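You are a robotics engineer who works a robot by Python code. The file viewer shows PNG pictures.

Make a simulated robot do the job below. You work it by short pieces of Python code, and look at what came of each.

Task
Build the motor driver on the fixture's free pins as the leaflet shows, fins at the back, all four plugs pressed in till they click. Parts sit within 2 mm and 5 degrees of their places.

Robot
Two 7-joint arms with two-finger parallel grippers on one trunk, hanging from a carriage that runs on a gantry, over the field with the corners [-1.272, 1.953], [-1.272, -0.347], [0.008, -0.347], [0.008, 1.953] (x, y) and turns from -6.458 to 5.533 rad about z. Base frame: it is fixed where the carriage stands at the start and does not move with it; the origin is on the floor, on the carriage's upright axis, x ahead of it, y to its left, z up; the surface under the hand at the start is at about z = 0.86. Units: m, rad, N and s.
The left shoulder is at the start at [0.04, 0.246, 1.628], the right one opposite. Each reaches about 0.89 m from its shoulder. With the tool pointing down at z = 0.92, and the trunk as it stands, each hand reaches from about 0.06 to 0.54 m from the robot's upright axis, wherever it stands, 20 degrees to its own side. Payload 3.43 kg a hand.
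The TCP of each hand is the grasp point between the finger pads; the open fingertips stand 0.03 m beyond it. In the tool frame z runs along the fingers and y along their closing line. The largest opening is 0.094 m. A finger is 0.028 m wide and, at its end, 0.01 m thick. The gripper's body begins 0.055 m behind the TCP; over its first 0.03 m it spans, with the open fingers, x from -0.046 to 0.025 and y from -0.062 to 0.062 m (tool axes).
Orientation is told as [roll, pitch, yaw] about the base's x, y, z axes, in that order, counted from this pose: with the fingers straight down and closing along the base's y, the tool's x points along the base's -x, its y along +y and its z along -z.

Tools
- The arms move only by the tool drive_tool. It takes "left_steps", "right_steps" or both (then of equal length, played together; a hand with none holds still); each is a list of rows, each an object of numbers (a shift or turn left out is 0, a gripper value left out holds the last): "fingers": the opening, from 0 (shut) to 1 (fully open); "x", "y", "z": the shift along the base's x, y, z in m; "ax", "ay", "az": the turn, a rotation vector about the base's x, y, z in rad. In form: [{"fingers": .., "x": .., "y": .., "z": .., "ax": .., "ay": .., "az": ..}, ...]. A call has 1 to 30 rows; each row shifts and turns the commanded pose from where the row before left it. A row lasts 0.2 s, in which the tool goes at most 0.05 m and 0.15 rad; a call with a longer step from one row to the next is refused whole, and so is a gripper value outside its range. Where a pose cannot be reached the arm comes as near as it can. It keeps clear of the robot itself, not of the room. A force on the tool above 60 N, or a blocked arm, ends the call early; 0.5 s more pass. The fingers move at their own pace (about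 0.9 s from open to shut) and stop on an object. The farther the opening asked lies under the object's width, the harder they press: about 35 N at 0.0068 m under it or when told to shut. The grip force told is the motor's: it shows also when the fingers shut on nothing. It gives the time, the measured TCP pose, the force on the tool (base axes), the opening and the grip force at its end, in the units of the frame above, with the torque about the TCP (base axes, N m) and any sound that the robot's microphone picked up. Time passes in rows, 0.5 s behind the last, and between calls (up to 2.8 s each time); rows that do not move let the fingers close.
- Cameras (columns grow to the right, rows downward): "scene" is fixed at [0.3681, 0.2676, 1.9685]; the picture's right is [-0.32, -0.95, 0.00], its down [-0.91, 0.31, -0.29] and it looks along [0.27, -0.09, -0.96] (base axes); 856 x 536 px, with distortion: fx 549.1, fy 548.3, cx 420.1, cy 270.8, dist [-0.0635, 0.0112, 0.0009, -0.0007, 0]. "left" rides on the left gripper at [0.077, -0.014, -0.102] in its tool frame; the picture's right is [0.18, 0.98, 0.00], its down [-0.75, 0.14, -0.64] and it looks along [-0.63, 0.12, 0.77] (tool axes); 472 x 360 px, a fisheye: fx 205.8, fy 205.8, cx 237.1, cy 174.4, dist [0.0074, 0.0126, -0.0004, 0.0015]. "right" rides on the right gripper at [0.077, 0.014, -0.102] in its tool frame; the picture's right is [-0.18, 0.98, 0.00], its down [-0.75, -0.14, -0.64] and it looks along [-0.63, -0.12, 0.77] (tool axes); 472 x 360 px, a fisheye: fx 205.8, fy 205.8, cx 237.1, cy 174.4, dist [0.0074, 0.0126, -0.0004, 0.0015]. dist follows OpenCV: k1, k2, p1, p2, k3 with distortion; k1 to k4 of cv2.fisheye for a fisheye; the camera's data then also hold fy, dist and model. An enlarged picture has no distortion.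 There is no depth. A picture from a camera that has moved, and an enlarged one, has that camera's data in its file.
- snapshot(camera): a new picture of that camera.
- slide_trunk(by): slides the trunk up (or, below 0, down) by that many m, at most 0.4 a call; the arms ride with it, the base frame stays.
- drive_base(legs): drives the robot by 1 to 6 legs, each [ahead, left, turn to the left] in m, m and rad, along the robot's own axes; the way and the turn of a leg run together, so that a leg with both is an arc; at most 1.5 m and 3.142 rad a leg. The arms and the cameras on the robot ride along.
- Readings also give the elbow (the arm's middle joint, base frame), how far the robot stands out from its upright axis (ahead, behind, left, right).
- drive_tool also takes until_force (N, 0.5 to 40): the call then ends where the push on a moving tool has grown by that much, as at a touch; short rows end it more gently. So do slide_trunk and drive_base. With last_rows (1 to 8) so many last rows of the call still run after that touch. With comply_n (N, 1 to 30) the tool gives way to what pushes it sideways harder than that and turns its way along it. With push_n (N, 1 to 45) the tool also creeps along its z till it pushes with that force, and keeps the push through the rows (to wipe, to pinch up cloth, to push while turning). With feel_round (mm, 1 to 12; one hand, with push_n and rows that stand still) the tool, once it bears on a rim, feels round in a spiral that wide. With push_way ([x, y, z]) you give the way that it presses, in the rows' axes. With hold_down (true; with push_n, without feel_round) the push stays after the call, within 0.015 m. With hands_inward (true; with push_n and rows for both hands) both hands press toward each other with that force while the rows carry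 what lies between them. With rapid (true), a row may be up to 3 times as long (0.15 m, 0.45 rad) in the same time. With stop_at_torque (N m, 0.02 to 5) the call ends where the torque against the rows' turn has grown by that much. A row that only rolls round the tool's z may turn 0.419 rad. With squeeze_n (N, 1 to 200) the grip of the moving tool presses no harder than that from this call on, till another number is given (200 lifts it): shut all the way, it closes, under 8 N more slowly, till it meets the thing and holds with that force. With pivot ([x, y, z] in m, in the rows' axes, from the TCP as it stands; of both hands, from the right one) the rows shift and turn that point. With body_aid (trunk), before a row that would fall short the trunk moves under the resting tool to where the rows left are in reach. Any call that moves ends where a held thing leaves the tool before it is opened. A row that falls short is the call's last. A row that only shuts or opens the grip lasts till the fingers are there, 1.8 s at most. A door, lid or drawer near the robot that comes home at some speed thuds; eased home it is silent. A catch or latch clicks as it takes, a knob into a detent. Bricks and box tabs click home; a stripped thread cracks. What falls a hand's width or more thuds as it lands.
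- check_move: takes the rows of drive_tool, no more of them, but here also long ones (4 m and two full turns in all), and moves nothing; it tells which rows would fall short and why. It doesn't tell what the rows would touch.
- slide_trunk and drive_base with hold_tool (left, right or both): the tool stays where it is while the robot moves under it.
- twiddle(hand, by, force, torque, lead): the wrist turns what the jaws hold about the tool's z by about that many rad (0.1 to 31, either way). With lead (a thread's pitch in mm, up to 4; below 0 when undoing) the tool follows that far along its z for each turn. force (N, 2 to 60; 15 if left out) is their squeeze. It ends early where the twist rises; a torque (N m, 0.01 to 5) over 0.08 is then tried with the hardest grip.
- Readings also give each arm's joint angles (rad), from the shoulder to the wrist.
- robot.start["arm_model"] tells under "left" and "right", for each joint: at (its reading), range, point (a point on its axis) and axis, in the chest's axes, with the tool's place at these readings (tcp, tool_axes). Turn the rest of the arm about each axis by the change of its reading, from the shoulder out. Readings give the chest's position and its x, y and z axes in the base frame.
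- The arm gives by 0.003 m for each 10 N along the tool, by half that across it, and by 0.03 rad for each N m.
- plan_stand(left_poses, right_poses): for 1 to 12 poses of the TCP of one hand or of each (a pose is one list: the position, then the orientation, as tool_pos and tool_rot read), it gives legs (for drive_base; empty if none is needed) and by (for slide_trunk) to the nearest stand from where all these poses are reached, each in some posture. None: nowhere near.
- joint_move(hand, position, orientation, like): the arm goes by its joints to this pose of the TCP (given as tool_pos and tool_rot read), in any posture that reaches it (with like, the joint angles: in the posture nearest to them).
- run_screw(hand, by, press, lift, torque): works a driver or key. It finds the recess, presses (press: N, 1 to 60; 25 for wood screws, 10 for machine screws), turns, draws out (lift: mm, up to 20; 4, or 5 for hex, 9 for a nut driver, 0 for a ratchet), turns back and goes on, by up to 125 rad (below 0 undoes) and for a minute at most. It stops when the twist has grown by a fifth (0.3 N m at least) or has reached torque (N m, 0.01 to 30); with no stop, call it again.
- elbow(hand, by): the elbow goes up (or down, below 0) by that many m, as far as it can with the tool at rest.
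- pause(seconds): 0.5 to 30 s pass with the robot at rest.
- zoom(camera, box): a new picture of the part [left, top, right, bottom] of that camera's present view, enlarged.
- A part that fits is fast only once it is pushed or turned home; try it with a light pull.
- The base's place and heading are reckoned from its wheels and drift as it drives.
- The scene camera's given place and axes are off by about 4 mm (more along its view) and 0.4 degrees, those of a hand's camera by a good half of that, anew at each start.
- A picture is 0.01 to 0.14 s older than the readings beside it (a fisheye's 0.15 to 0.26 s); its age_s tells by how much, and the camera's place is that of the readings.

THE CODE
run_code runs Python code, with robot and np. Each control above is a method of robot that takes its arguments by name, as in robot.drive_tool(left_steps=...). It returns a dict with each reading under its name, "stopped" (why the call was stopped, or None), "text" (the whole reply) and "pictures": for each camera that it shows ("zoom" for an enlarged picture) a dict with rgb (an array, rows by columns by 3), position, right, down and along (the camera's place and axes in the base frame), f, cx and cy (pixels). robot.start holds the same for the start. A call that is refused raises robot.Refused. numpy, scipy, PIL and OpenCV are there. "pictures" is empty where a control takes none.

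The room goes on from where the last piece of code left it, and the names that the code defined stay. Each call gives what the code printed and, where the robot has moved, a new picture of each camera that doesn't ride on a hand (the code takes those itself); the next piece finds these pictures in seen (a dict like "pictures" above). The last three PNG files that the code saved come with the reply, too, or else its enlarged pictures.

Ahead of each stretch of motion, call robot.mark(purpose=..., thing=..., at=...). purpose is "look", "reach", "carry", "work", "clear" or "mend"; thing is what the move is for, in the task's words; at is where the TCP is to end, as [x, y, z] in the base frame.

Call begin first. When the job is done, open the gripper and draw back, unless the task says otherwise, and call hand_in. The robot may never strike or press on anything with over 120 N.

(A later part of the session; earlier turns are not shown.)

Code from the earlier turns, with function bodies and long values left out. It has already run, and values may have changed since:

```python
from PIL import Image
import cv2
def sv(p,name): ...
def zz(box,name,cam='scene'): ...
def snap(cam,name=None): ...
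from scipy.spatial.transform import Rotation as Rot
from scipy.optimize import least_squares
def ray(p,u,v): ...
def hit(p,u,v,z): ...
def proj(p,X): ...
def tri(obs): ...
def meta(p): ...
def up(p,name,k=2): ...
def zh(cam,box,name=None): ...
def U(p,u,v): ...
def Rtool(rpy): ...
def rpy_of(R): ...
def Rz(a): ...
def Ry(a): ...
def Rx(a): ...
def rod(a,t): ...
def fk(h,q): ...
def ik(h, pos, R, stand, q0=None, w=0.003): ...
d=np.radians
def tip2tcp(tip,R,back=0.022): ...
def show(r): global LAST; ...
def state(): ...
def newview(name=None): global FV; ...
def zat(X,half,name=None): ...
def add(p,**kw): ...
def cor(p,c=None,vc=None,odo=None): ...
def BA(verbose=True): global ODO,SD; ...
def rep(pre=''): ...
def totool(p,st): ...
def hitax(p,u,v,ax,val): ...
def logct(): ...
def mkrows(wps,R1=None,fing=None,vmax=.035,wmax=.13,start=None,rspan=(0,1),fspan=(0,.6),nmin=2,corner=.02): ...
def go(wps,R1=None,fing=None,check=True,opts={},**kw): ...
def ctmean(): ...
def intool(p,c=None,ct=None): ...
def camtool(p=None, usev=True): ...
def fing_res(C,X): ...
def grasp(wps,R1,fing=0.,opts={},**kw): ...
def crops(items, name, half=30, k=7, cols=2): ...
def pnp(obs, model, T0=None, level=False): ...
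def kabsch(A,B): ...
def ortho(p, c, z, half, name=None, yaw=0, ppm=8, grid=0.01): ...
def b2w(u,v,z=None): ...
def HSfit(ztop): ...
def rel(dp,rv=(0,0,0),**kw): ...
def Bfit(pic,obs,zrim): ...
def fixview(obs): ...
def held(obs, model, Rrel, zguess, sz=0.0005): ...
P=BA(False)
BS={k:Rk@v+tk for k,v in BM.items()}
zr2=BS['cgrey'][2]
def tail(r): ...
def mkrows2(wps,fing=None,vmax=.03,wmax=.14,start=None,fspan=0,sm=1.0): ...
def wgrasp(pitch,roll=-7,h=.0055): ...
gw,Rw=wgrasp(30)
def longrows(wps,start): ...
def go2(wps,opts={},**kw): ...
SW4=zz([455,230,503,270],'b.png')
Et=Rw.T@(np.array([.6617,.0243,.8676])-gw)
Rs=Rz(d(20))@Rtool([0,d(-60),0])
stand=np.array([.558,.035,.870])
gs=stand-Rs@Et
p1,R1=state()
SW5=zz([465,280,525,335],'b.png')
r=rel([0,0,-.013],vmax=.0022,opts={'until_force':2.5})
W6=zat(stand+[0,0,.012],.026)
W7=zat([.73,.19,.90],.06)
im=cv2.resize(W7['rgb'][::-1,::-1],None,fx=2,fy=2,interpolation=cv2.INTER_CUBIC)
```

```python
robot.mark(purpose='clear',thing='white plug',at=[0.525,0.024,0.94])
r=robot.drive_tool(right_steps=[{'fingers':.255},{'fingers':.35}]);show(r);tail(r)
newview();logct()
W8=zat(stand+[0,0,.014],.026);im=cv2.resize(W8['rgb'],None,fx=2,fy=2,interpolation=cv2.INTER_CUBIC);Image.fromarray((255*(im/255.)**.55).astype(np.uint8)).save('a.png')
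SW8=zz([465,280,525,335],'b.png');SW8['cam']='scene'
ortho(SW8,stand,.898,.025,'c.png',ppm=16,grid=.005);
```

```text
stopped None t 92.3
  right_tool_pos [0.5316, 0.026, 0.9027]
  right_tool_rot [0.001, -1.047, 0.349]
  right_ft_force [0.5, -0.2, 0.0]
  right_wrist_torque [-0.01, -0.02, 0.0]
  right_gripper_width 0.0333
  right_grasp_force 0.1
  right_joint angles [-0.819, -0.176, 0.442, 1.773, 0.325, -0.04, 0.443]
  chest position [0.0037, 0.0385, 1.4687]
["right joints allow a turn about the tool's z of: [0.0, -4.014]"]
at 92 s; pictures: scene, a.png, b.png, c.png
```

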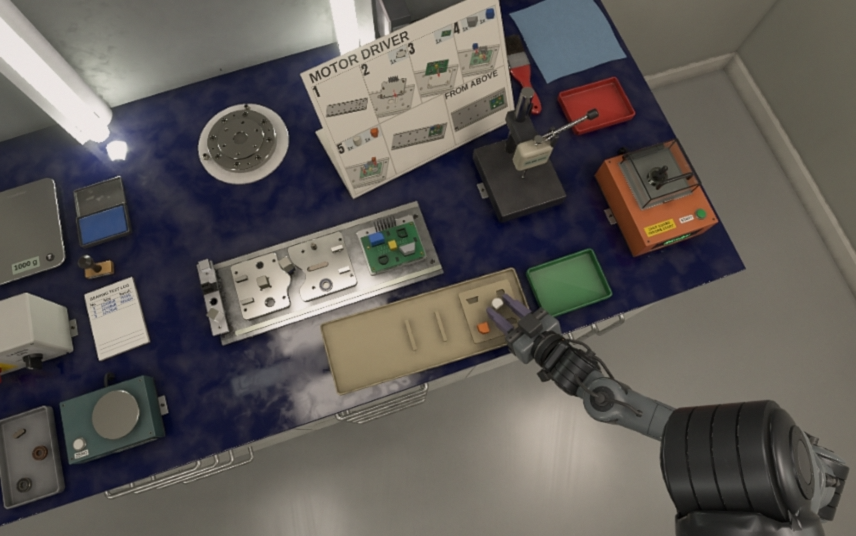

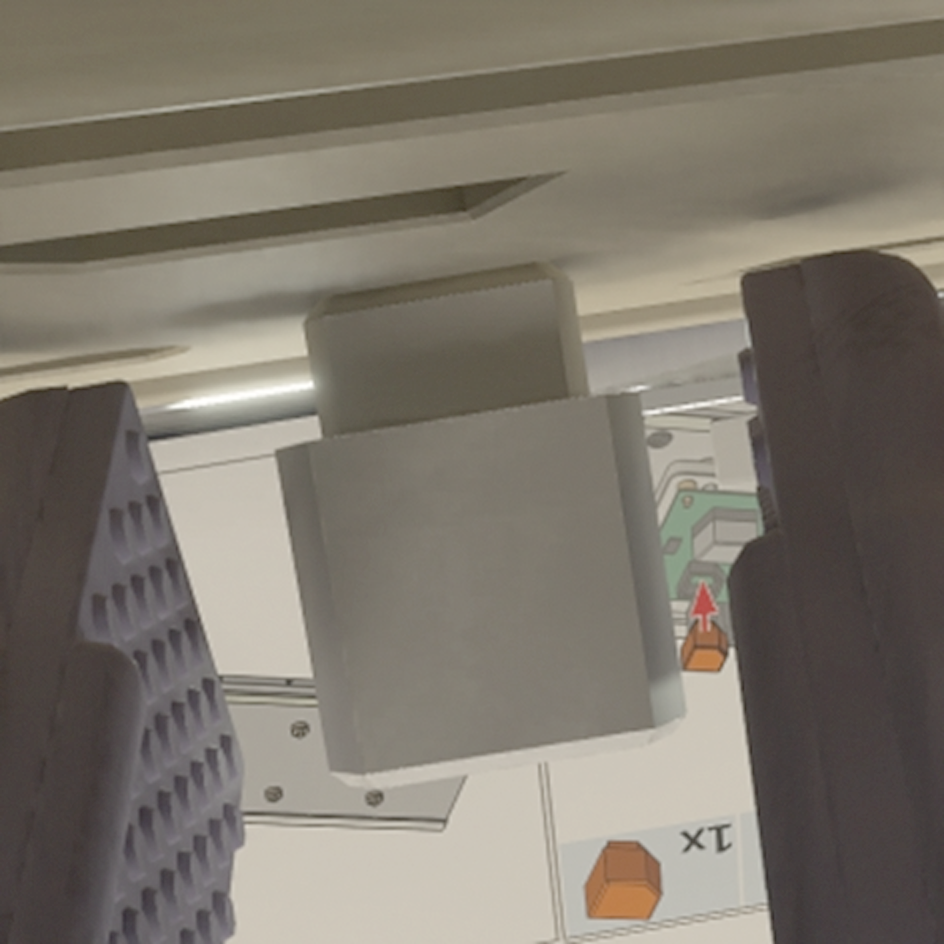

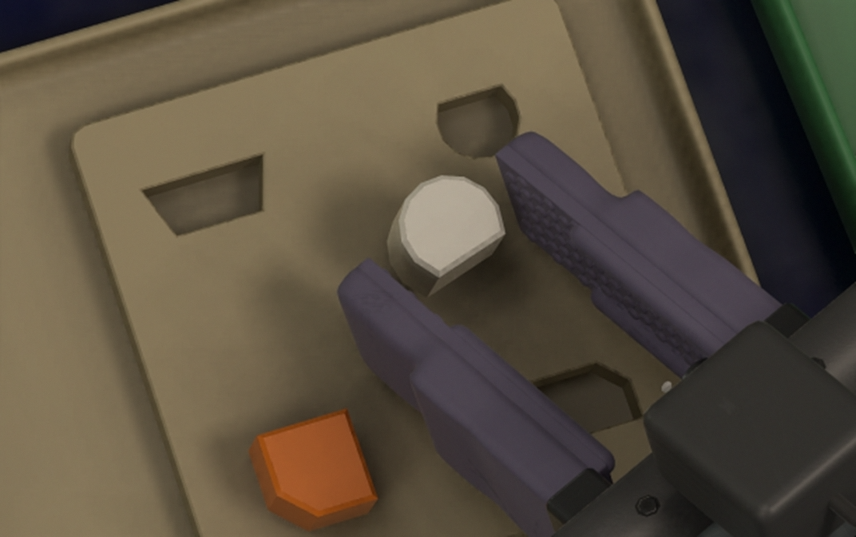

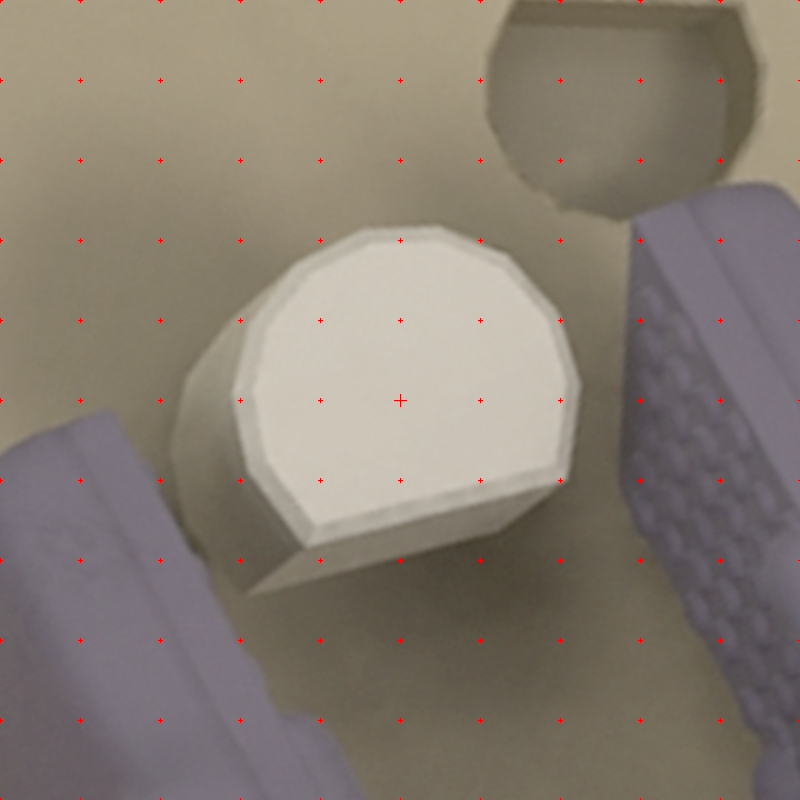

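```python
psiW=d(14.2);wc=np.array([.5582,.0345,.898]);gW=wc+Rz(psiW)@[.0016,0,0];RW_=Rtool([0,0,psiW-np.pi/2])
wps=[([.545,.0305,.944],Rz(d(20))@Rtool([0,d(-33),0])),([gW[0],gW[1],.942],RW_)]
c=BS['cwhite']
print(robot.check_move(right_steps=longrows(wps+[([gW[0],gW[1],.914],RW_),([gW[0],gW[1],.96],RW_),([.64,.13,.985],Rtool([0,0,0.1])),([c[0],c[1],.985],Rtool([0,0,d(90)])),([c[0],c[1],.94],Rtool([0,0,d(90)]))],state()))['text'])
robot.mark(purpose='reach',thing='white plug',at=[float(gW[0]),float(gW[1]),0.9145])
r=go2(wps,wmax=.14)
newview('c.png');logct();print(camtool()[0],rpy_of(camtool()[1]))
X1=zat(wc-[0,0,.008],.025,'a.png');X2=zat([.521,.077,.882],.022,'b.png')
```

```text
right hand would fall short: row 6 (row 6: the arm would meet the robot's body; short by 0.076 m and 0.925 rad; another posture of the arm reaches the last pose; with body_aid the robot looks for a place from which the rows are in reach)
stopped None t 96.8
  right_tool_pos [0.5605, 0.0345, 0.9424]
  right_tool_rot [-0.008, -0.003, -1.324]
  right_ft_force [-0.2, 0.2, -0.2]
  right_wrist_torque [0.01, 0.01, 0.02]
  right_gripper_width 0.0333
  right_grasp_force 0.0
  right_joint angles [0.019, -0.232, 1.417, 1.881, -0.579, -1.677, 1.777]
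  chest position [0.0038, 0.0385, 1.4682]
["right joints allow a turn about the tool's z of: [2.443, -2.094]"]
[0.562  0.0339 0.9408] [-0.0058  0.0003 -1.3238]
at 97 s; pictures: scene, c.png, a.png, b.png
```

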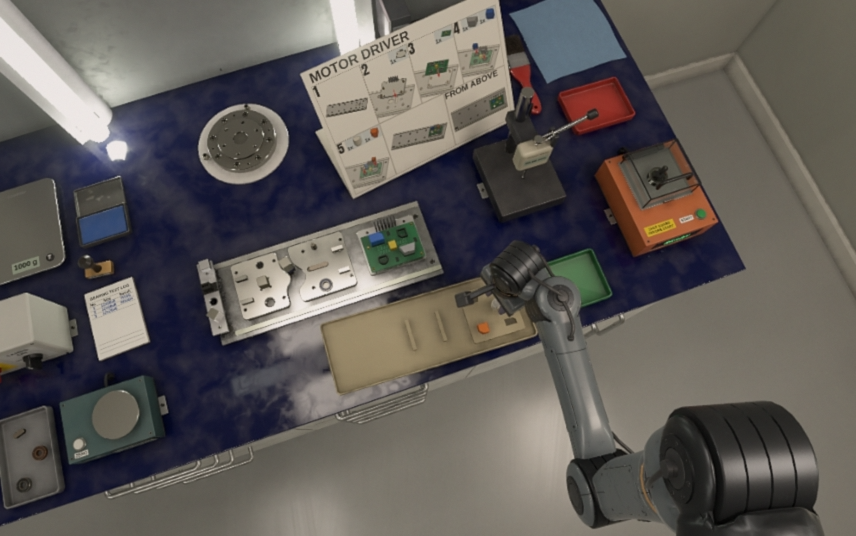

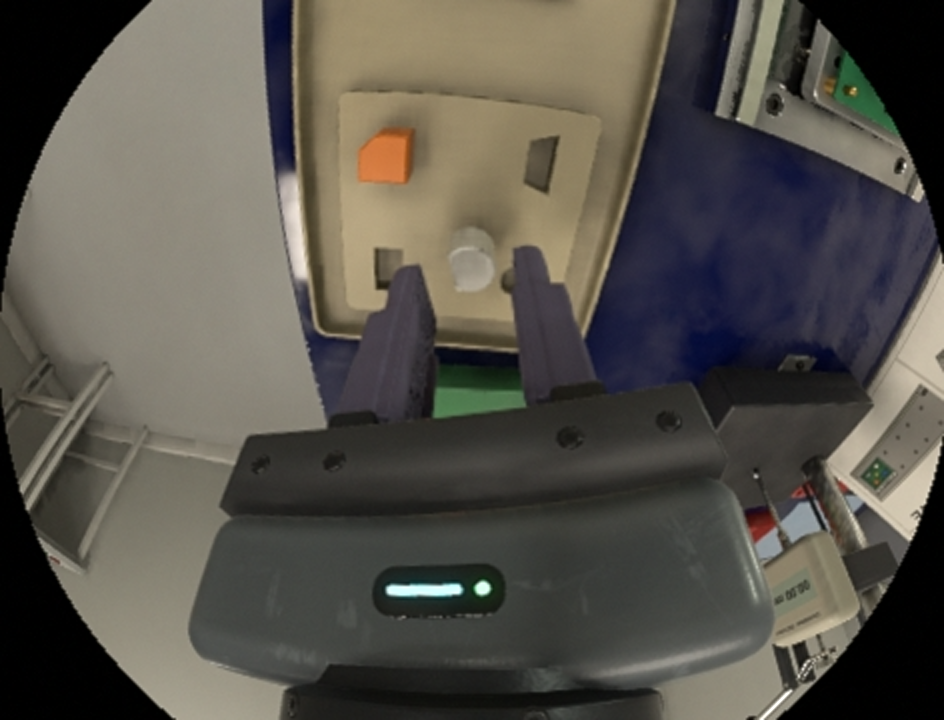

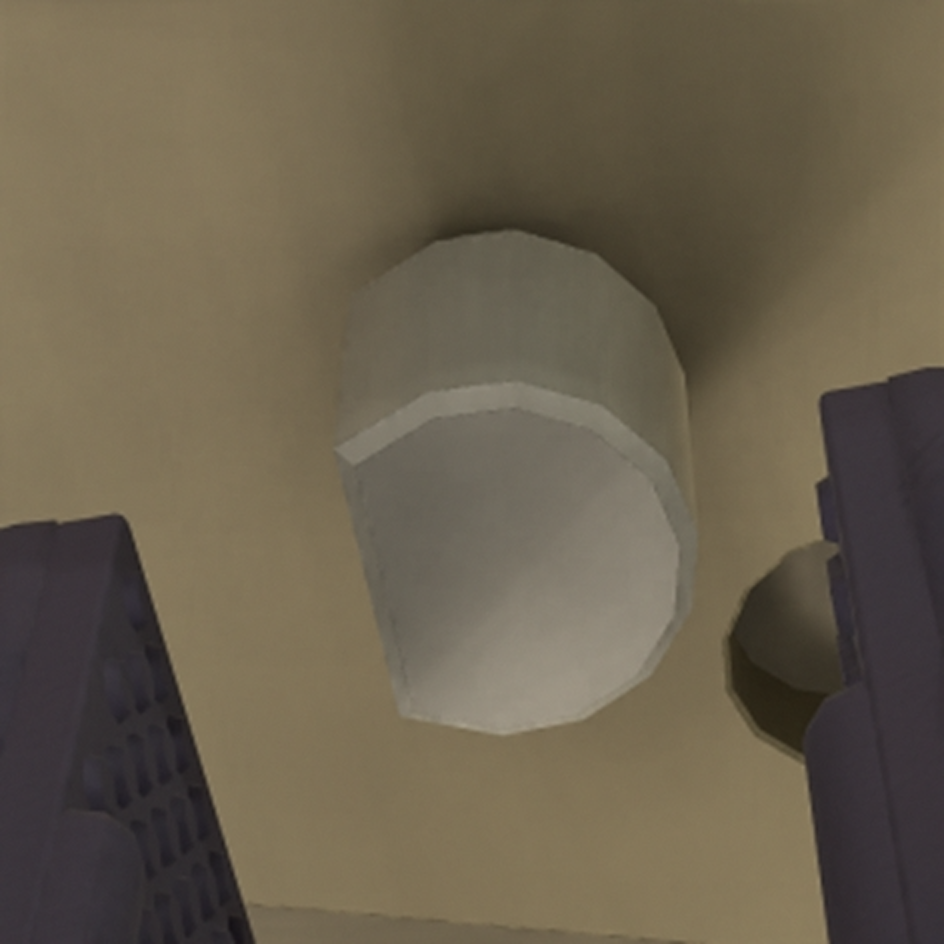

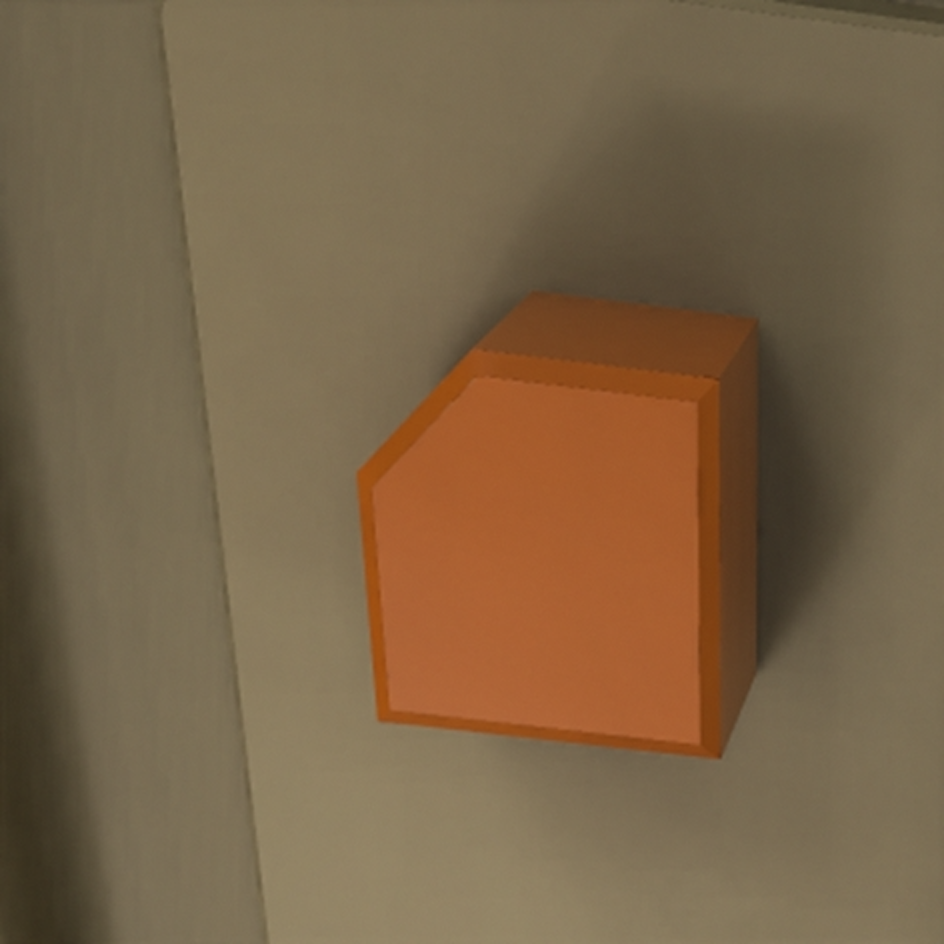

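```python
fixview([(X2,P[k],uv) for k,uv in dict(orBL=(697,402),orBR=(700,743),orFR=(389,710),OoBL=(720,378),OoFR=(378,722),OuBL=(757,320)).items()]);print(camtool()[0],rpy_of(camtool()[1]))
zt=.8975
ring=np.array([hit(cor(X1),*U(X1,*uv)[1:],zt) for uv in [(334,448),(432,391),(515,380),(604,404),(668,462),(695,540),(692,612),(654,676),(585,720),(503,735),(400,716)]])
s=least_squares(lambda x:np.linalg.norm(ring[1:-1,:2]-x[:2],axis=1)-x[2],[.558,.035,.0107],x_scale=.001);print(s.x,s.fun*1000)
v=ring[0]-ring[-1];psiW=np.arctan2(v[1],v[0])-np.pi/2;print(np.degrees(psiW),np.linalg.norm(v),(Rz(-psiW)@(ring[0]-np.r_[s.x[:2],zt]))*1000)
wc=np.r_[s.x[:2],zt];gW=wc+Rz(psiW)@[.0016,0,0];RW_=Rtool([0,0,psiW-np.pi/2]);print(gW)
WM={'o%d'%i:r_-wc for i,r_ in enumerate(ring)}
for i,uv in {1:(436,241),2:(514,229),3:(597,252),4:(657,305)}.items(): WM['u%d'%i]=np.r_[WM['o%d'%i][:2],-.019];print(i,(hit(cor(X1),*U(X1,*uv)[1:],zt-.019)-ring[i])*1000)
pre=[([gW[0],gW[1],.914],RW_),([gW[0],gW[1],.94],RW_)]
for name,w in {'a':[([.66,.19,.958],Rtool([0,0,0.1])),([c[0],c[1],.958],Rtool([0,0,d(90)]))],'b':[([.67,.21,.955],Rtool([0,0,d(80)])),([c[0],c[1],.958],Rtool([0,0,d(90)]))],'c':[([.67,.20,.958],Rtool([0,0,d(-40)])),([c[0],c[1],.958],Rtool([0,0,d(90)]))]}.items():
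    print(name,robot.check_move(right_steps=longrows(pre+w+[([c[0],c[1],.94],Rtool([0,0,d(90)]))],state()))['text'])
```

```text
view fix [-1.6   0.14 -0.38  0.09  0.22  0.8 ] res [-1.2 -1.4  0.5 -0.1  1.3  0.4 -2.1 -0.1  1.   1.1 -0.2 -0.1]
[0.5604 0.0341 0.9405] [-0.006   0.0004 -1.323 ]
[0.5582 0.0346 0.0108] [-0.0442  0.0206  0.1125  0.0044 -0.2147  0.0367  0.1244  0.0113 -0.051 ]
13.944150907547712 0.016651855874267815 [-7.3302  8.3565  0.    ]
[0.5597 0.0349 0.8975]
1 [ -0.3435  -0.0435 -19.    ]
2 [ -0.2335   0.0559 -19.    ]
3 [ -0.1476   0.044  -19.    ]
4 [ -0.0867   0.1692 -19.    ]
a every row is in reach
b every row is in reach
c every row is in reach
at 97 s; pictures: scene
```

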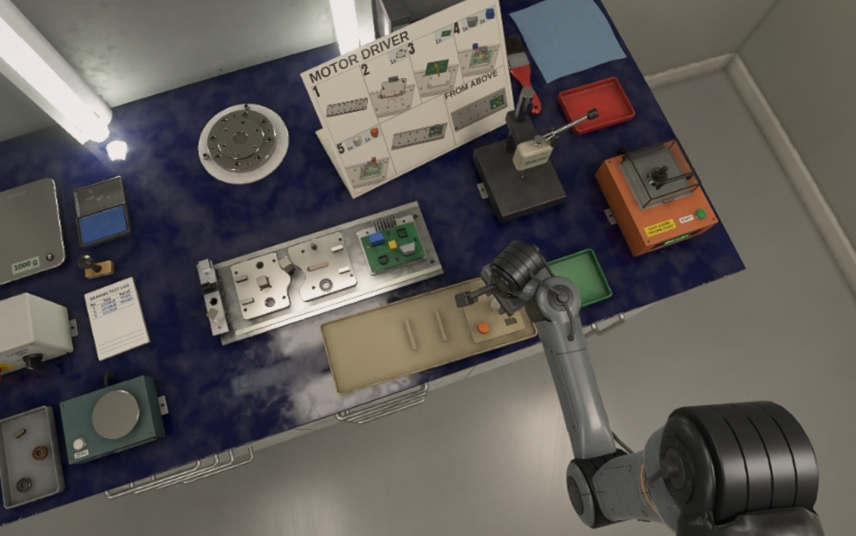

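```python
g2=gW+.001*RW_[:,1]
r=grasp([[g2[0],g2[1],.9135]],RW_,start=camtool(),vmax=.008)
newview();logct();print(camtool()[0],rpy_of(camtool()[1]))
X3=zat(wc-[0,0,.008],.025,'a.png');X4=zat([.521,.077,.882],.022,'b.png');Xstate=((state()[0]+camtool()[0])/2,camtool()[1]);XV=FV
SX=zz([465,280,525,335],'c.png')
```

```text
stopped None t 98.9
  right_tool_pos [0.559, 0.0359, 0.9155]
  right_tool_rot [0.001, -0.002, -1.326]
  right_ft_force [-0.1, -0.5, 1.3]
  right_wrist_torque [-0.02, -0.02, -0.01]
  right_gripper_width 0.017
  right_grasp_force 35.2
  right_joint angles [-0.04, -0.22, 1.356, 1.81, -0.559, -1.587, 1.819]
  chest position [0.0037, 0.0385, 1.4682]
[0.5613 0.0348 0.9155] [ 0.0013 -0.0012 -1.3257]
at 99 s; pictures: scene, a.png, b.png, c.png
```

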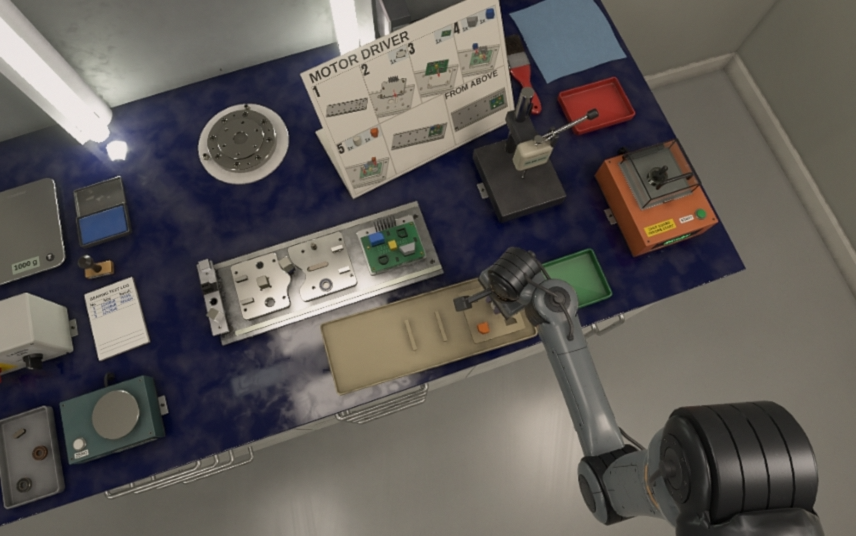

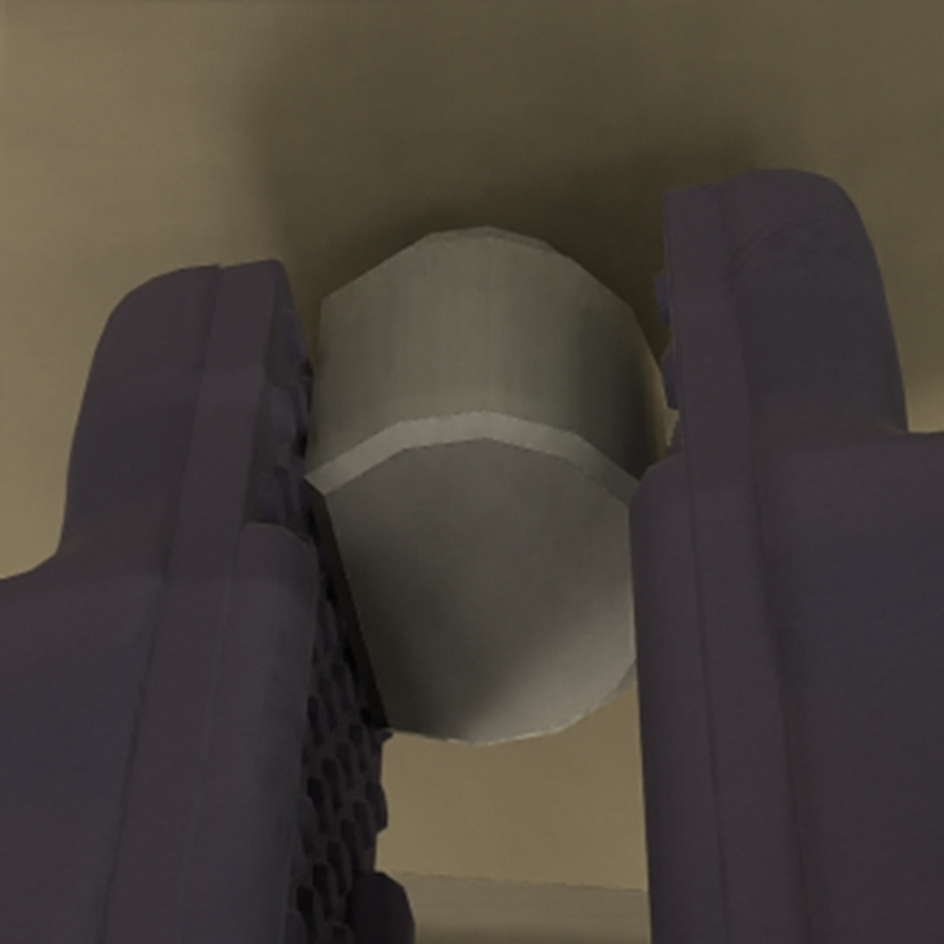

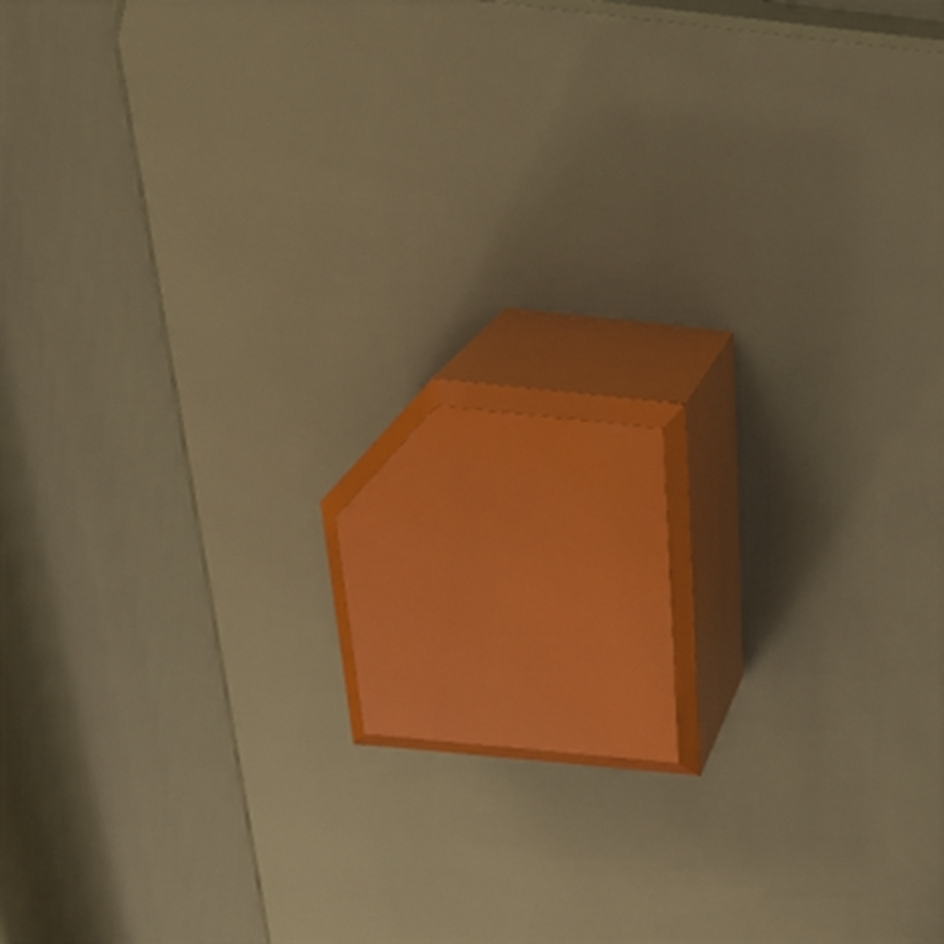

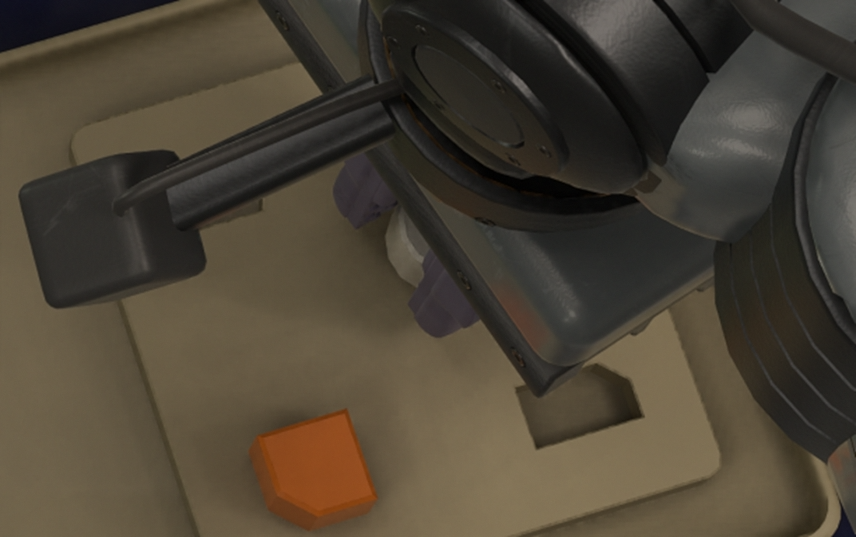

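```python
fixview([(X4,P[k],uv) for k,uv in dict(orBL=(664,428),orBR=(679,764),orFR=(363,734),OoBL=(685,403),OoFR=(354,744),OuBL=(734,334)).items()]);Xstate=camtool();print(Xstate[0])
Xh=held([(X3,'o0',(303,476)),(X3,'o1',(399,423)),(X3,'o2',(485,410)),(X3,'o3',(577,431)),(X3,'o9',(487,745))],WM,np.eye(3),zt);print(Xh)
wt=Xstate[1].T@(Xh-Xstate[0]);print(wt)
Rf=Rtool([0,0,d(89.8)]);c=BS['cwhite'];tg=c-Rf@wt;print(tg)
robot.mark(purpose='carry',thing='white plug',at=[float(tg[0]),float(tg[1]),0.943])
p1,R1=Xstate
r=go2([([p1[0],p1[1],.94],R1,.013),([.66,.19,.961],Rtool([0,0,d(25)])),([tg[0],tg[1],.961],Rf),([tg[0],tg[1],.957],Rf,.004)],start=Xstate,wmax=.138)
newview('c.png');logct();print(camtool()[0],rpy_of(camtool()[1]))
Y1=zat(c+[0,-.004,.010],.025,'a.png');Y2=zat([.735,.19,.905],.055,'b.png')
```

```text
view fix [ 0.19  0.74 -1.26  0.32 -0.03  0.36] res [-0.5 -0.5  0.1 -0.4  0.8 -0.2 -0.3  1.1  0.1  0.9 -0.1 -0.6]
[0.5615 0.0356 0.9142]
held res [-0.4 -0.1  1.1 -0.9  0.5 -0.1  0.1  0.6 -4.3  0.4 -0.3]
[0.5585 0.0349 0.8974]
[ 0.0001 -0.0031  0.0168]
[0.7154 0.2223 0.9221]
stopped None t 104.6
  right_tool_pos [0.7129, 0.2214, 0.9559]
  right_tool_rot [0.001, -0.002, 1.567]
  right_ft_force [0.2, 0.4, 0.5]
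  right_wrist_torque [-0.03, 0.0, 0.02]
  right_gripper_width 0.017
  right_grasp_force 35.1
  right_joint angles [0.26, 0.471, 0.878, 1.016, -1.237, -1.48, 0.002]
  chest position [0.0037, 0.0385, 1.4686]
["right joints allow a turn about the tool's z of: [6.283, -3.84]"]
[0.7129 0.2205 0.9562] [-0.0009 -0.002   1.5643]
at 105 s; pictures: scene, c.png, a.png, b.png
```

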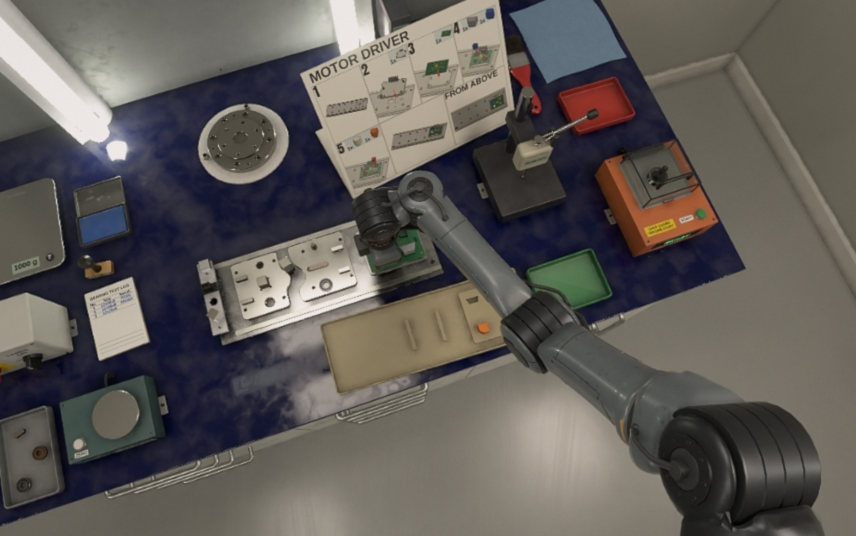

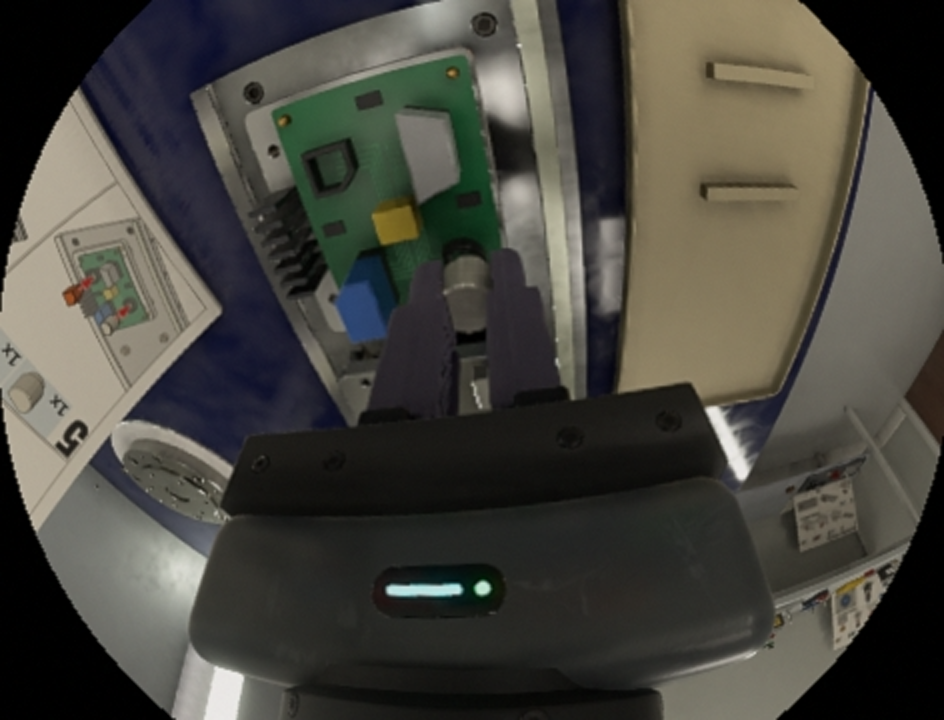

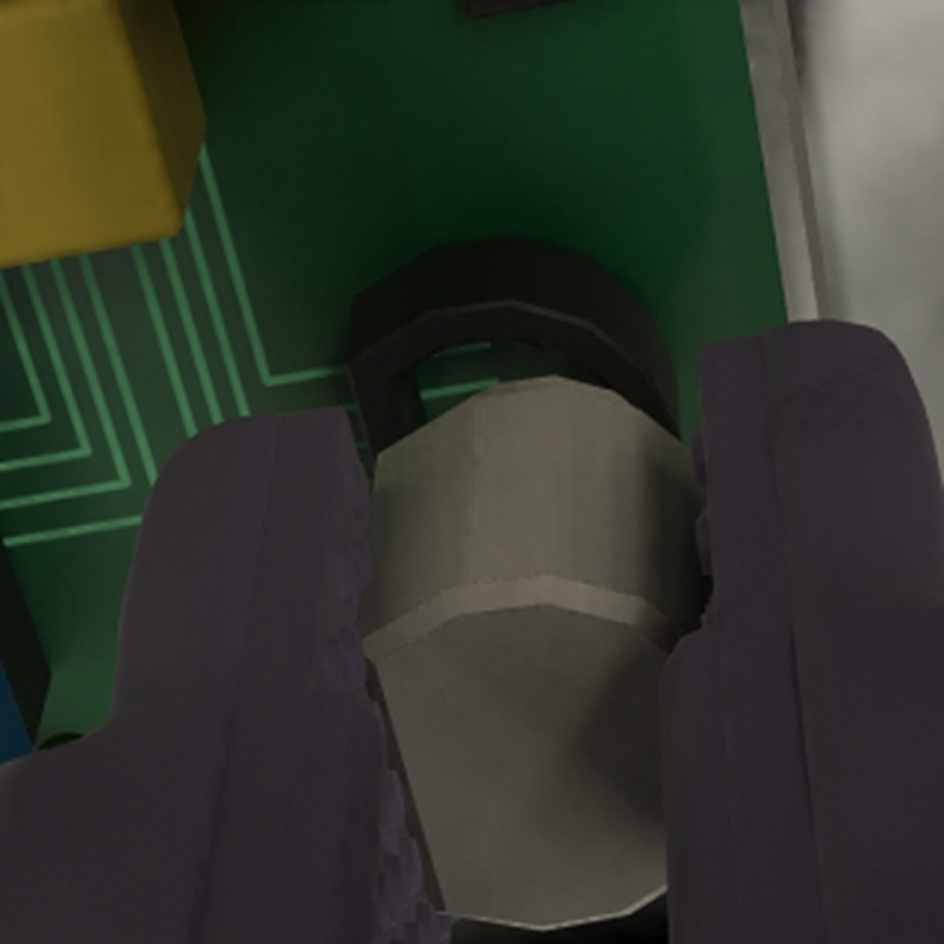

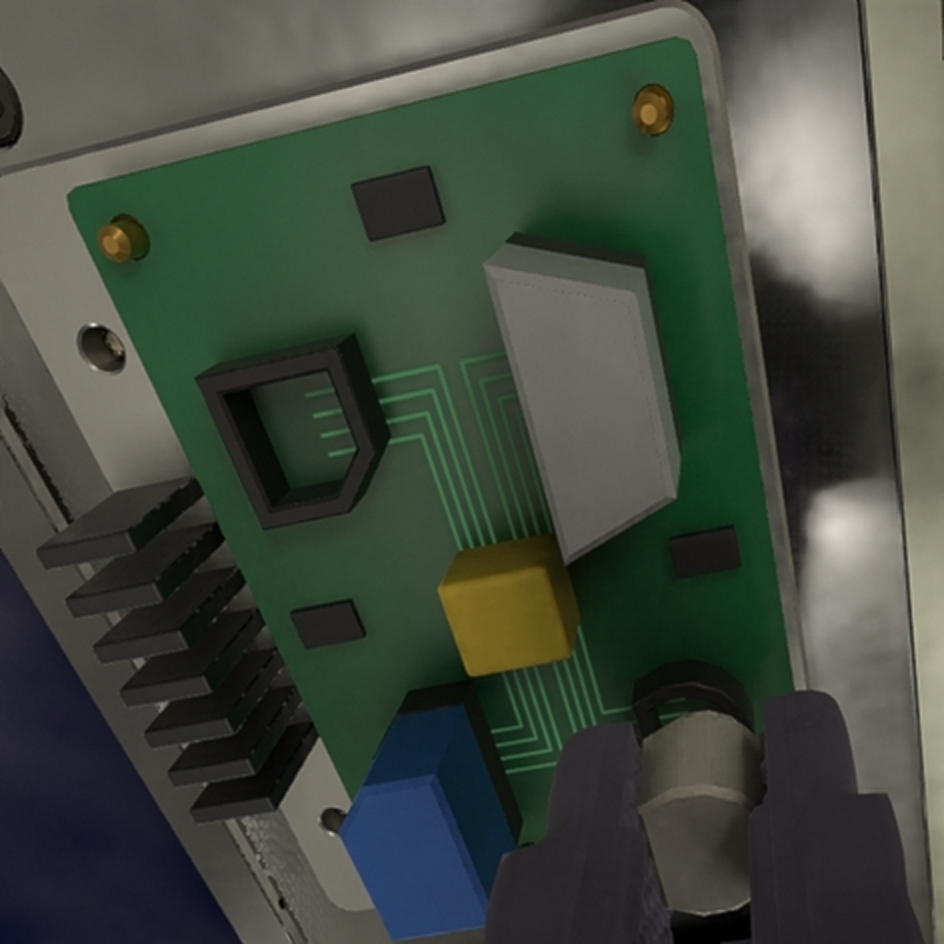

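```python
fixview([(Y2,BS['soBL'],(263,530)),(Y2,BS['soBR'],(195,379)),(Y1,BS['swBR'],(348,364)),(Y2,P['HtipBR'],(111,245)),(Y2,P['HtipFR'],(650,112)),(Y2,BS['iorange2'],(328,371))])
ct,cR=camtool();Rrel=cR@Xstate[1].T;print(ct,rpy_of(cR))
WM['u0']=np.r_[WM['o0'][:2],-.019]
obs=[(Y1,'o0',(362,640)),(Y1,'o1',(456,589)),(Y1,'o2',(547,573)),(Y1,'o3',(641,594)),(Y1,'o9',(547,931)),(Y1,'o8',(631,914)),(Y1,'u0',(377,454))]
for dy in (-2,-1,0,1,2):
    X=held(obs,WM,Rz(d(dy))@Rrel,ct[2]-wt[2]-.0004);print(dy,X,(c-X)*1000)
print('plug flat normal',np.degrees(psiW+Rot.from_matrix(Rrel).as_rotvec()[2]))
for k,uv in (('o0',(348,364)),('o1',(430,316)),('o2',(510,303)),('o3',(594,323))): print(k,(hit(cor(Y1),*U(Y1,*uv)[1:],zr2-.0002)-(c+Rrel@WM[k]))[:2]*1000)
```

```text
view fix [ 0.72  0.4  -1.04 -0.03 -0.11  0.08] res [ 0.3  0.5  0.4 -1.3  0.1 -0.3 -0.4 -0.1 -0.4  0.3 -0.1  0.6]
[0.7136 0.2209 0.9552] [-0.001  -0.002   1.5644]
held res [-2.3 -0.3  3.4 -1.9  3.   1.   3.5  3.3 -7.4 -0.4 -5.7  1.3 -0.2 -1.6 -0.9]
-2 [0.7165 0.2215 0.9375] [  2.0698   0.7083 -32.204 ]
held res [-2.3  0.3  2.9 -2.   2.5  0.4  3.3  2.1 -4.9 -0.6 -3.2  0.6 -0.2 -1.1 -0.6]
-1 [0.7163 0.2214 0.9377] [  2.2345   0.8525 -32.3888]
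held res [-2.5  1.3  2.2 -1.8  1.8  0.   2.8  1.2 -2.6 -0.6 -1.   0.1 -0.4 -0.3 -0.2]
0 [0.7162 0.2213 0.9379] [  2.3595   0.953  -32.5406]
held res [-3.3  2.3  0.9 -1.4  0.3 -0.1  1.6  0.4 -1.  -0.6  0.5 -0.5 -1.1  0.7 -0.1]
1 [0.7161 0.2212 0.9379] [  2.3899   0.9989 -32.6095]
held res [-3.6  3.6  0.1 -0.7 -0.6 -0.   0.8 -0.1  1.1 -0.5  2.4 -0.9 -1.4  1.9 -0.1]
2 [0.7161 0.2213 0.9379] [  2.4599   0.9646 -32.6105]
plug flat normal 179.51678420247862
o0 [0.405  0.2791]
o1 [0.8379 0.4711]
o2 [0.549  0.3632]
o3 [0.3885 0.3011]
at 105 s; pictures: none, as the robot has not moved
```

```python
robot.mark(purpose='work',thing='white plug',at=[0.716,0.2225,0.943])
rel([.0028,.0013,-.003],[0,0,-.008],vmax=.002)
newview();logct();print(camtool()[0],rpy_of(camtool()[1]))
Y3=zat(c+[0,-.004,.008],.022);im=cv2.resize(Y3['rgb'],None,fx=2,fy=2,interpolation=cv2.INTER_CUBIC);Image.fromarray((255*(im/255.)**.55).astype(np.uint8)).save('a.png');Y4=zat([.735,.19,.905],.055,'b.png')
```

```text
stopped None t 105.5
  right_tool_pos [0.7167, 0.2223, 0.9543]
  right_tool_rot [0.0, -0.004, 1.559]
  right_ft_force [0.2, 0.7, -0.4]
  right_wrist_torque [0.02, -0.02, -0.01]
  right_gripper_width 0.0169
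  right_grasp_force 35.1
  right_joint angles [0.258, 0.482, 0.862, 1.0, -1.211, -1.464, -0.003]
  chest position [0.0037, 0.0385, 1.4686]
[0.7157 0.2226 0.9547] [-0.0004 -0.0041  1.5587]
at 105 s; pictures: scene, a.png, b.png
```

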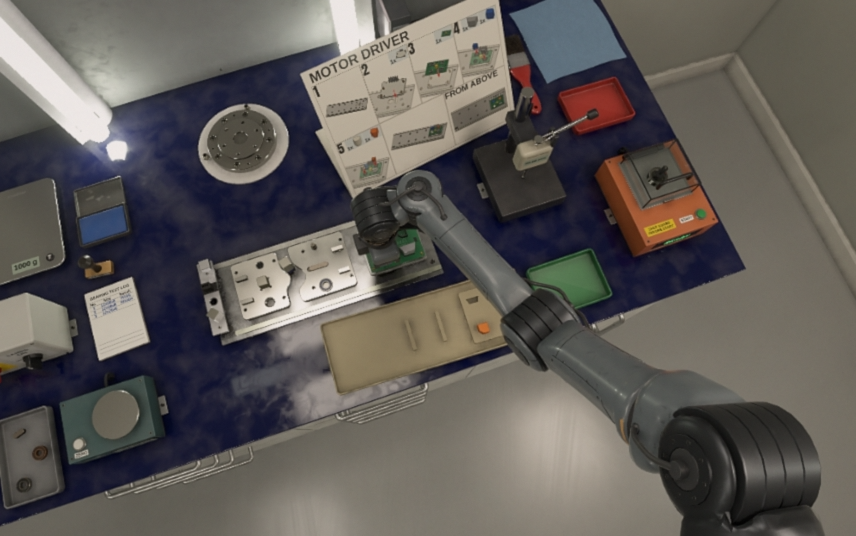

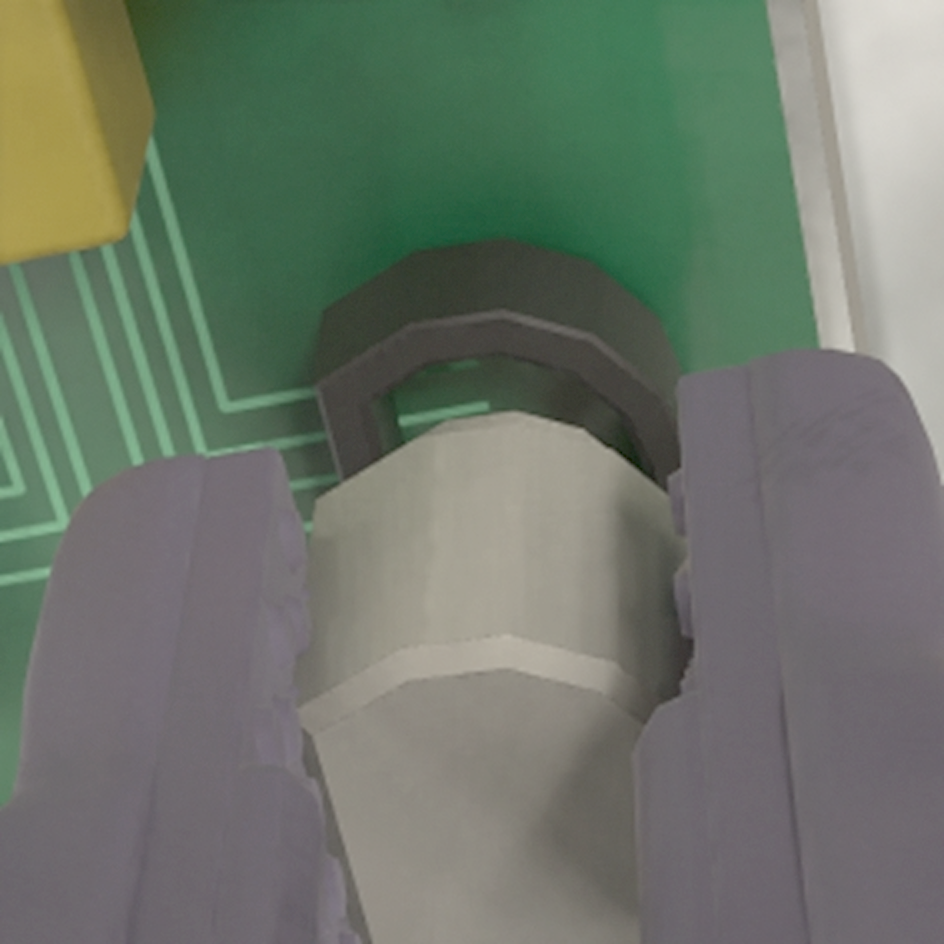

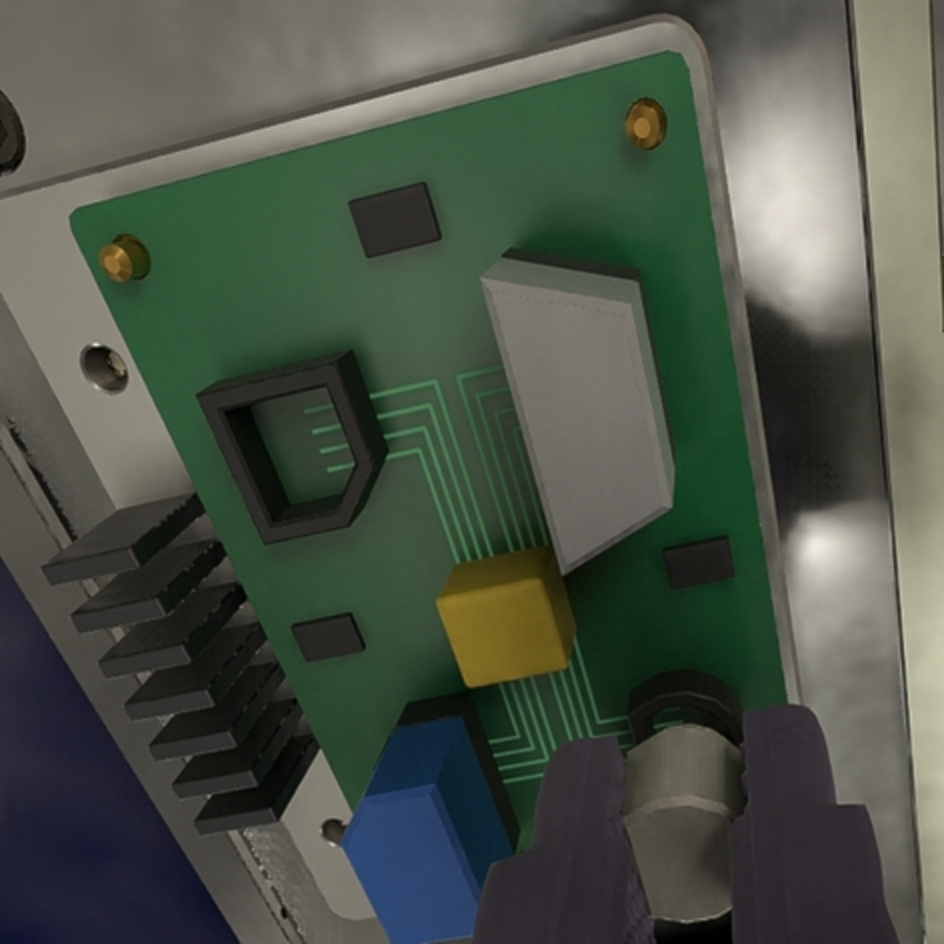

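```python
fixview([(Y4,BS['soBL'],(265,544)),(Y4,BS['soBR'],(197,396)),(Y3,BS['swBR'],(316,386)),(Y4,P['HtipBR'],(113,265)),(Y4,P['HtipFR'],(642,126)),(Y4,BS['iorange2'],(326,387))])
ct,cR=camtool();Rrel=cR@Xstate[1].T
X=held([(Y3,'o0',(297,711)),(Y3,'o1',(406,651)),(Y3,'o2',(509,634)),(Y3,'o3',(614,659)),(Y3,'u0',(317,500))],WM,Rz(d(.8))@Rrel,ct[2]-wt[2]-.0004)
so=np.mean([(hit(cor(Y3),*U(Y3,*uv)[1:],zr2-.0002)-(Rz(d(.8))@Rrel@WM[k])) for k,uv in (('o0',(316,386)),('o1',(412,326)),('o2',(503,312)),('o3',(598,337)))],0)
e=so-X;print(ct,X,e*1000,(c-X)*1000)
if np.abs(e[:2]).max()<.0012:
    rows=[{'x':float(e[0]),'y':float(e[1]),'z':-.001}]+[{'z':-.0015}]*9
    r=robot.drive_tool(right_steps=rows,until_force=6);show(r);tail(r)
    newview();logct();print(camtool()[0],rpy_of(camtool()[1]))
    Y5=zat(c+[0,-.004,.008],.022);im=cv2.resize(Y5['rgb'],None,fx=2,fy=2,interpolation=cv2.INTER_CUBIC);Image.fromarray((255*(im/255.)**.55).astype(np.uint8)).save('a.png')
```

```text
view fix [-0.17 -0.83 -0.42 -0.2  -0.02 -1.62] res [-0.7  0.7 -0.1 -1.5 -0.2 -0.5 -0.2 -0.8  0.6  1.5  0.7  0.4]
held res [-2.4  1.4  0.8 -1.2  0.1 -0.2  1.7 -0.  -1.3  0.4 -0.7]
[0.7156 0.2217 0.9542] [0.7182 0.2222 0.9367] [  0.6727   0.3267 -31.535 ] [  0.3356   0.0122 -31.3726]
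stopped stopped in row 7 (right hand): the force on the tool changed by as much as was asked; the commanded pose now lies on the row's line, as far along as the tool got t 107.3
  right_tool_pos [0.7177, 0.2232, 0.9488]
  right_tool_rot [0.0, -0.004, 1.558]
  right_ft_force [0.6, -0.5, -1.8]
  right_wrist_torque [0.02, 0.03, -0.03]
  right_gripper_width 0.0169
  right_grasp_force 34.8
  right_joint angles [0.25, 0.494, 0.834, 0.983, -1.178, -1.431, -0.017]
  chest position [0.0037, 0.0385, 1.4685]
["right joints allow a turn about the tool's z of: [6.283, -3.84]", "stopped in row 7 (right hand): the force on the tool changed by as much as was asked; the commanded pose now lies on the row's line, as far along as the tool got"]
[0.7173 0.2216 0.9486] [ 0.0009 -0.0025  1.5571]
at 107 s; pictures: scene, a.png
```

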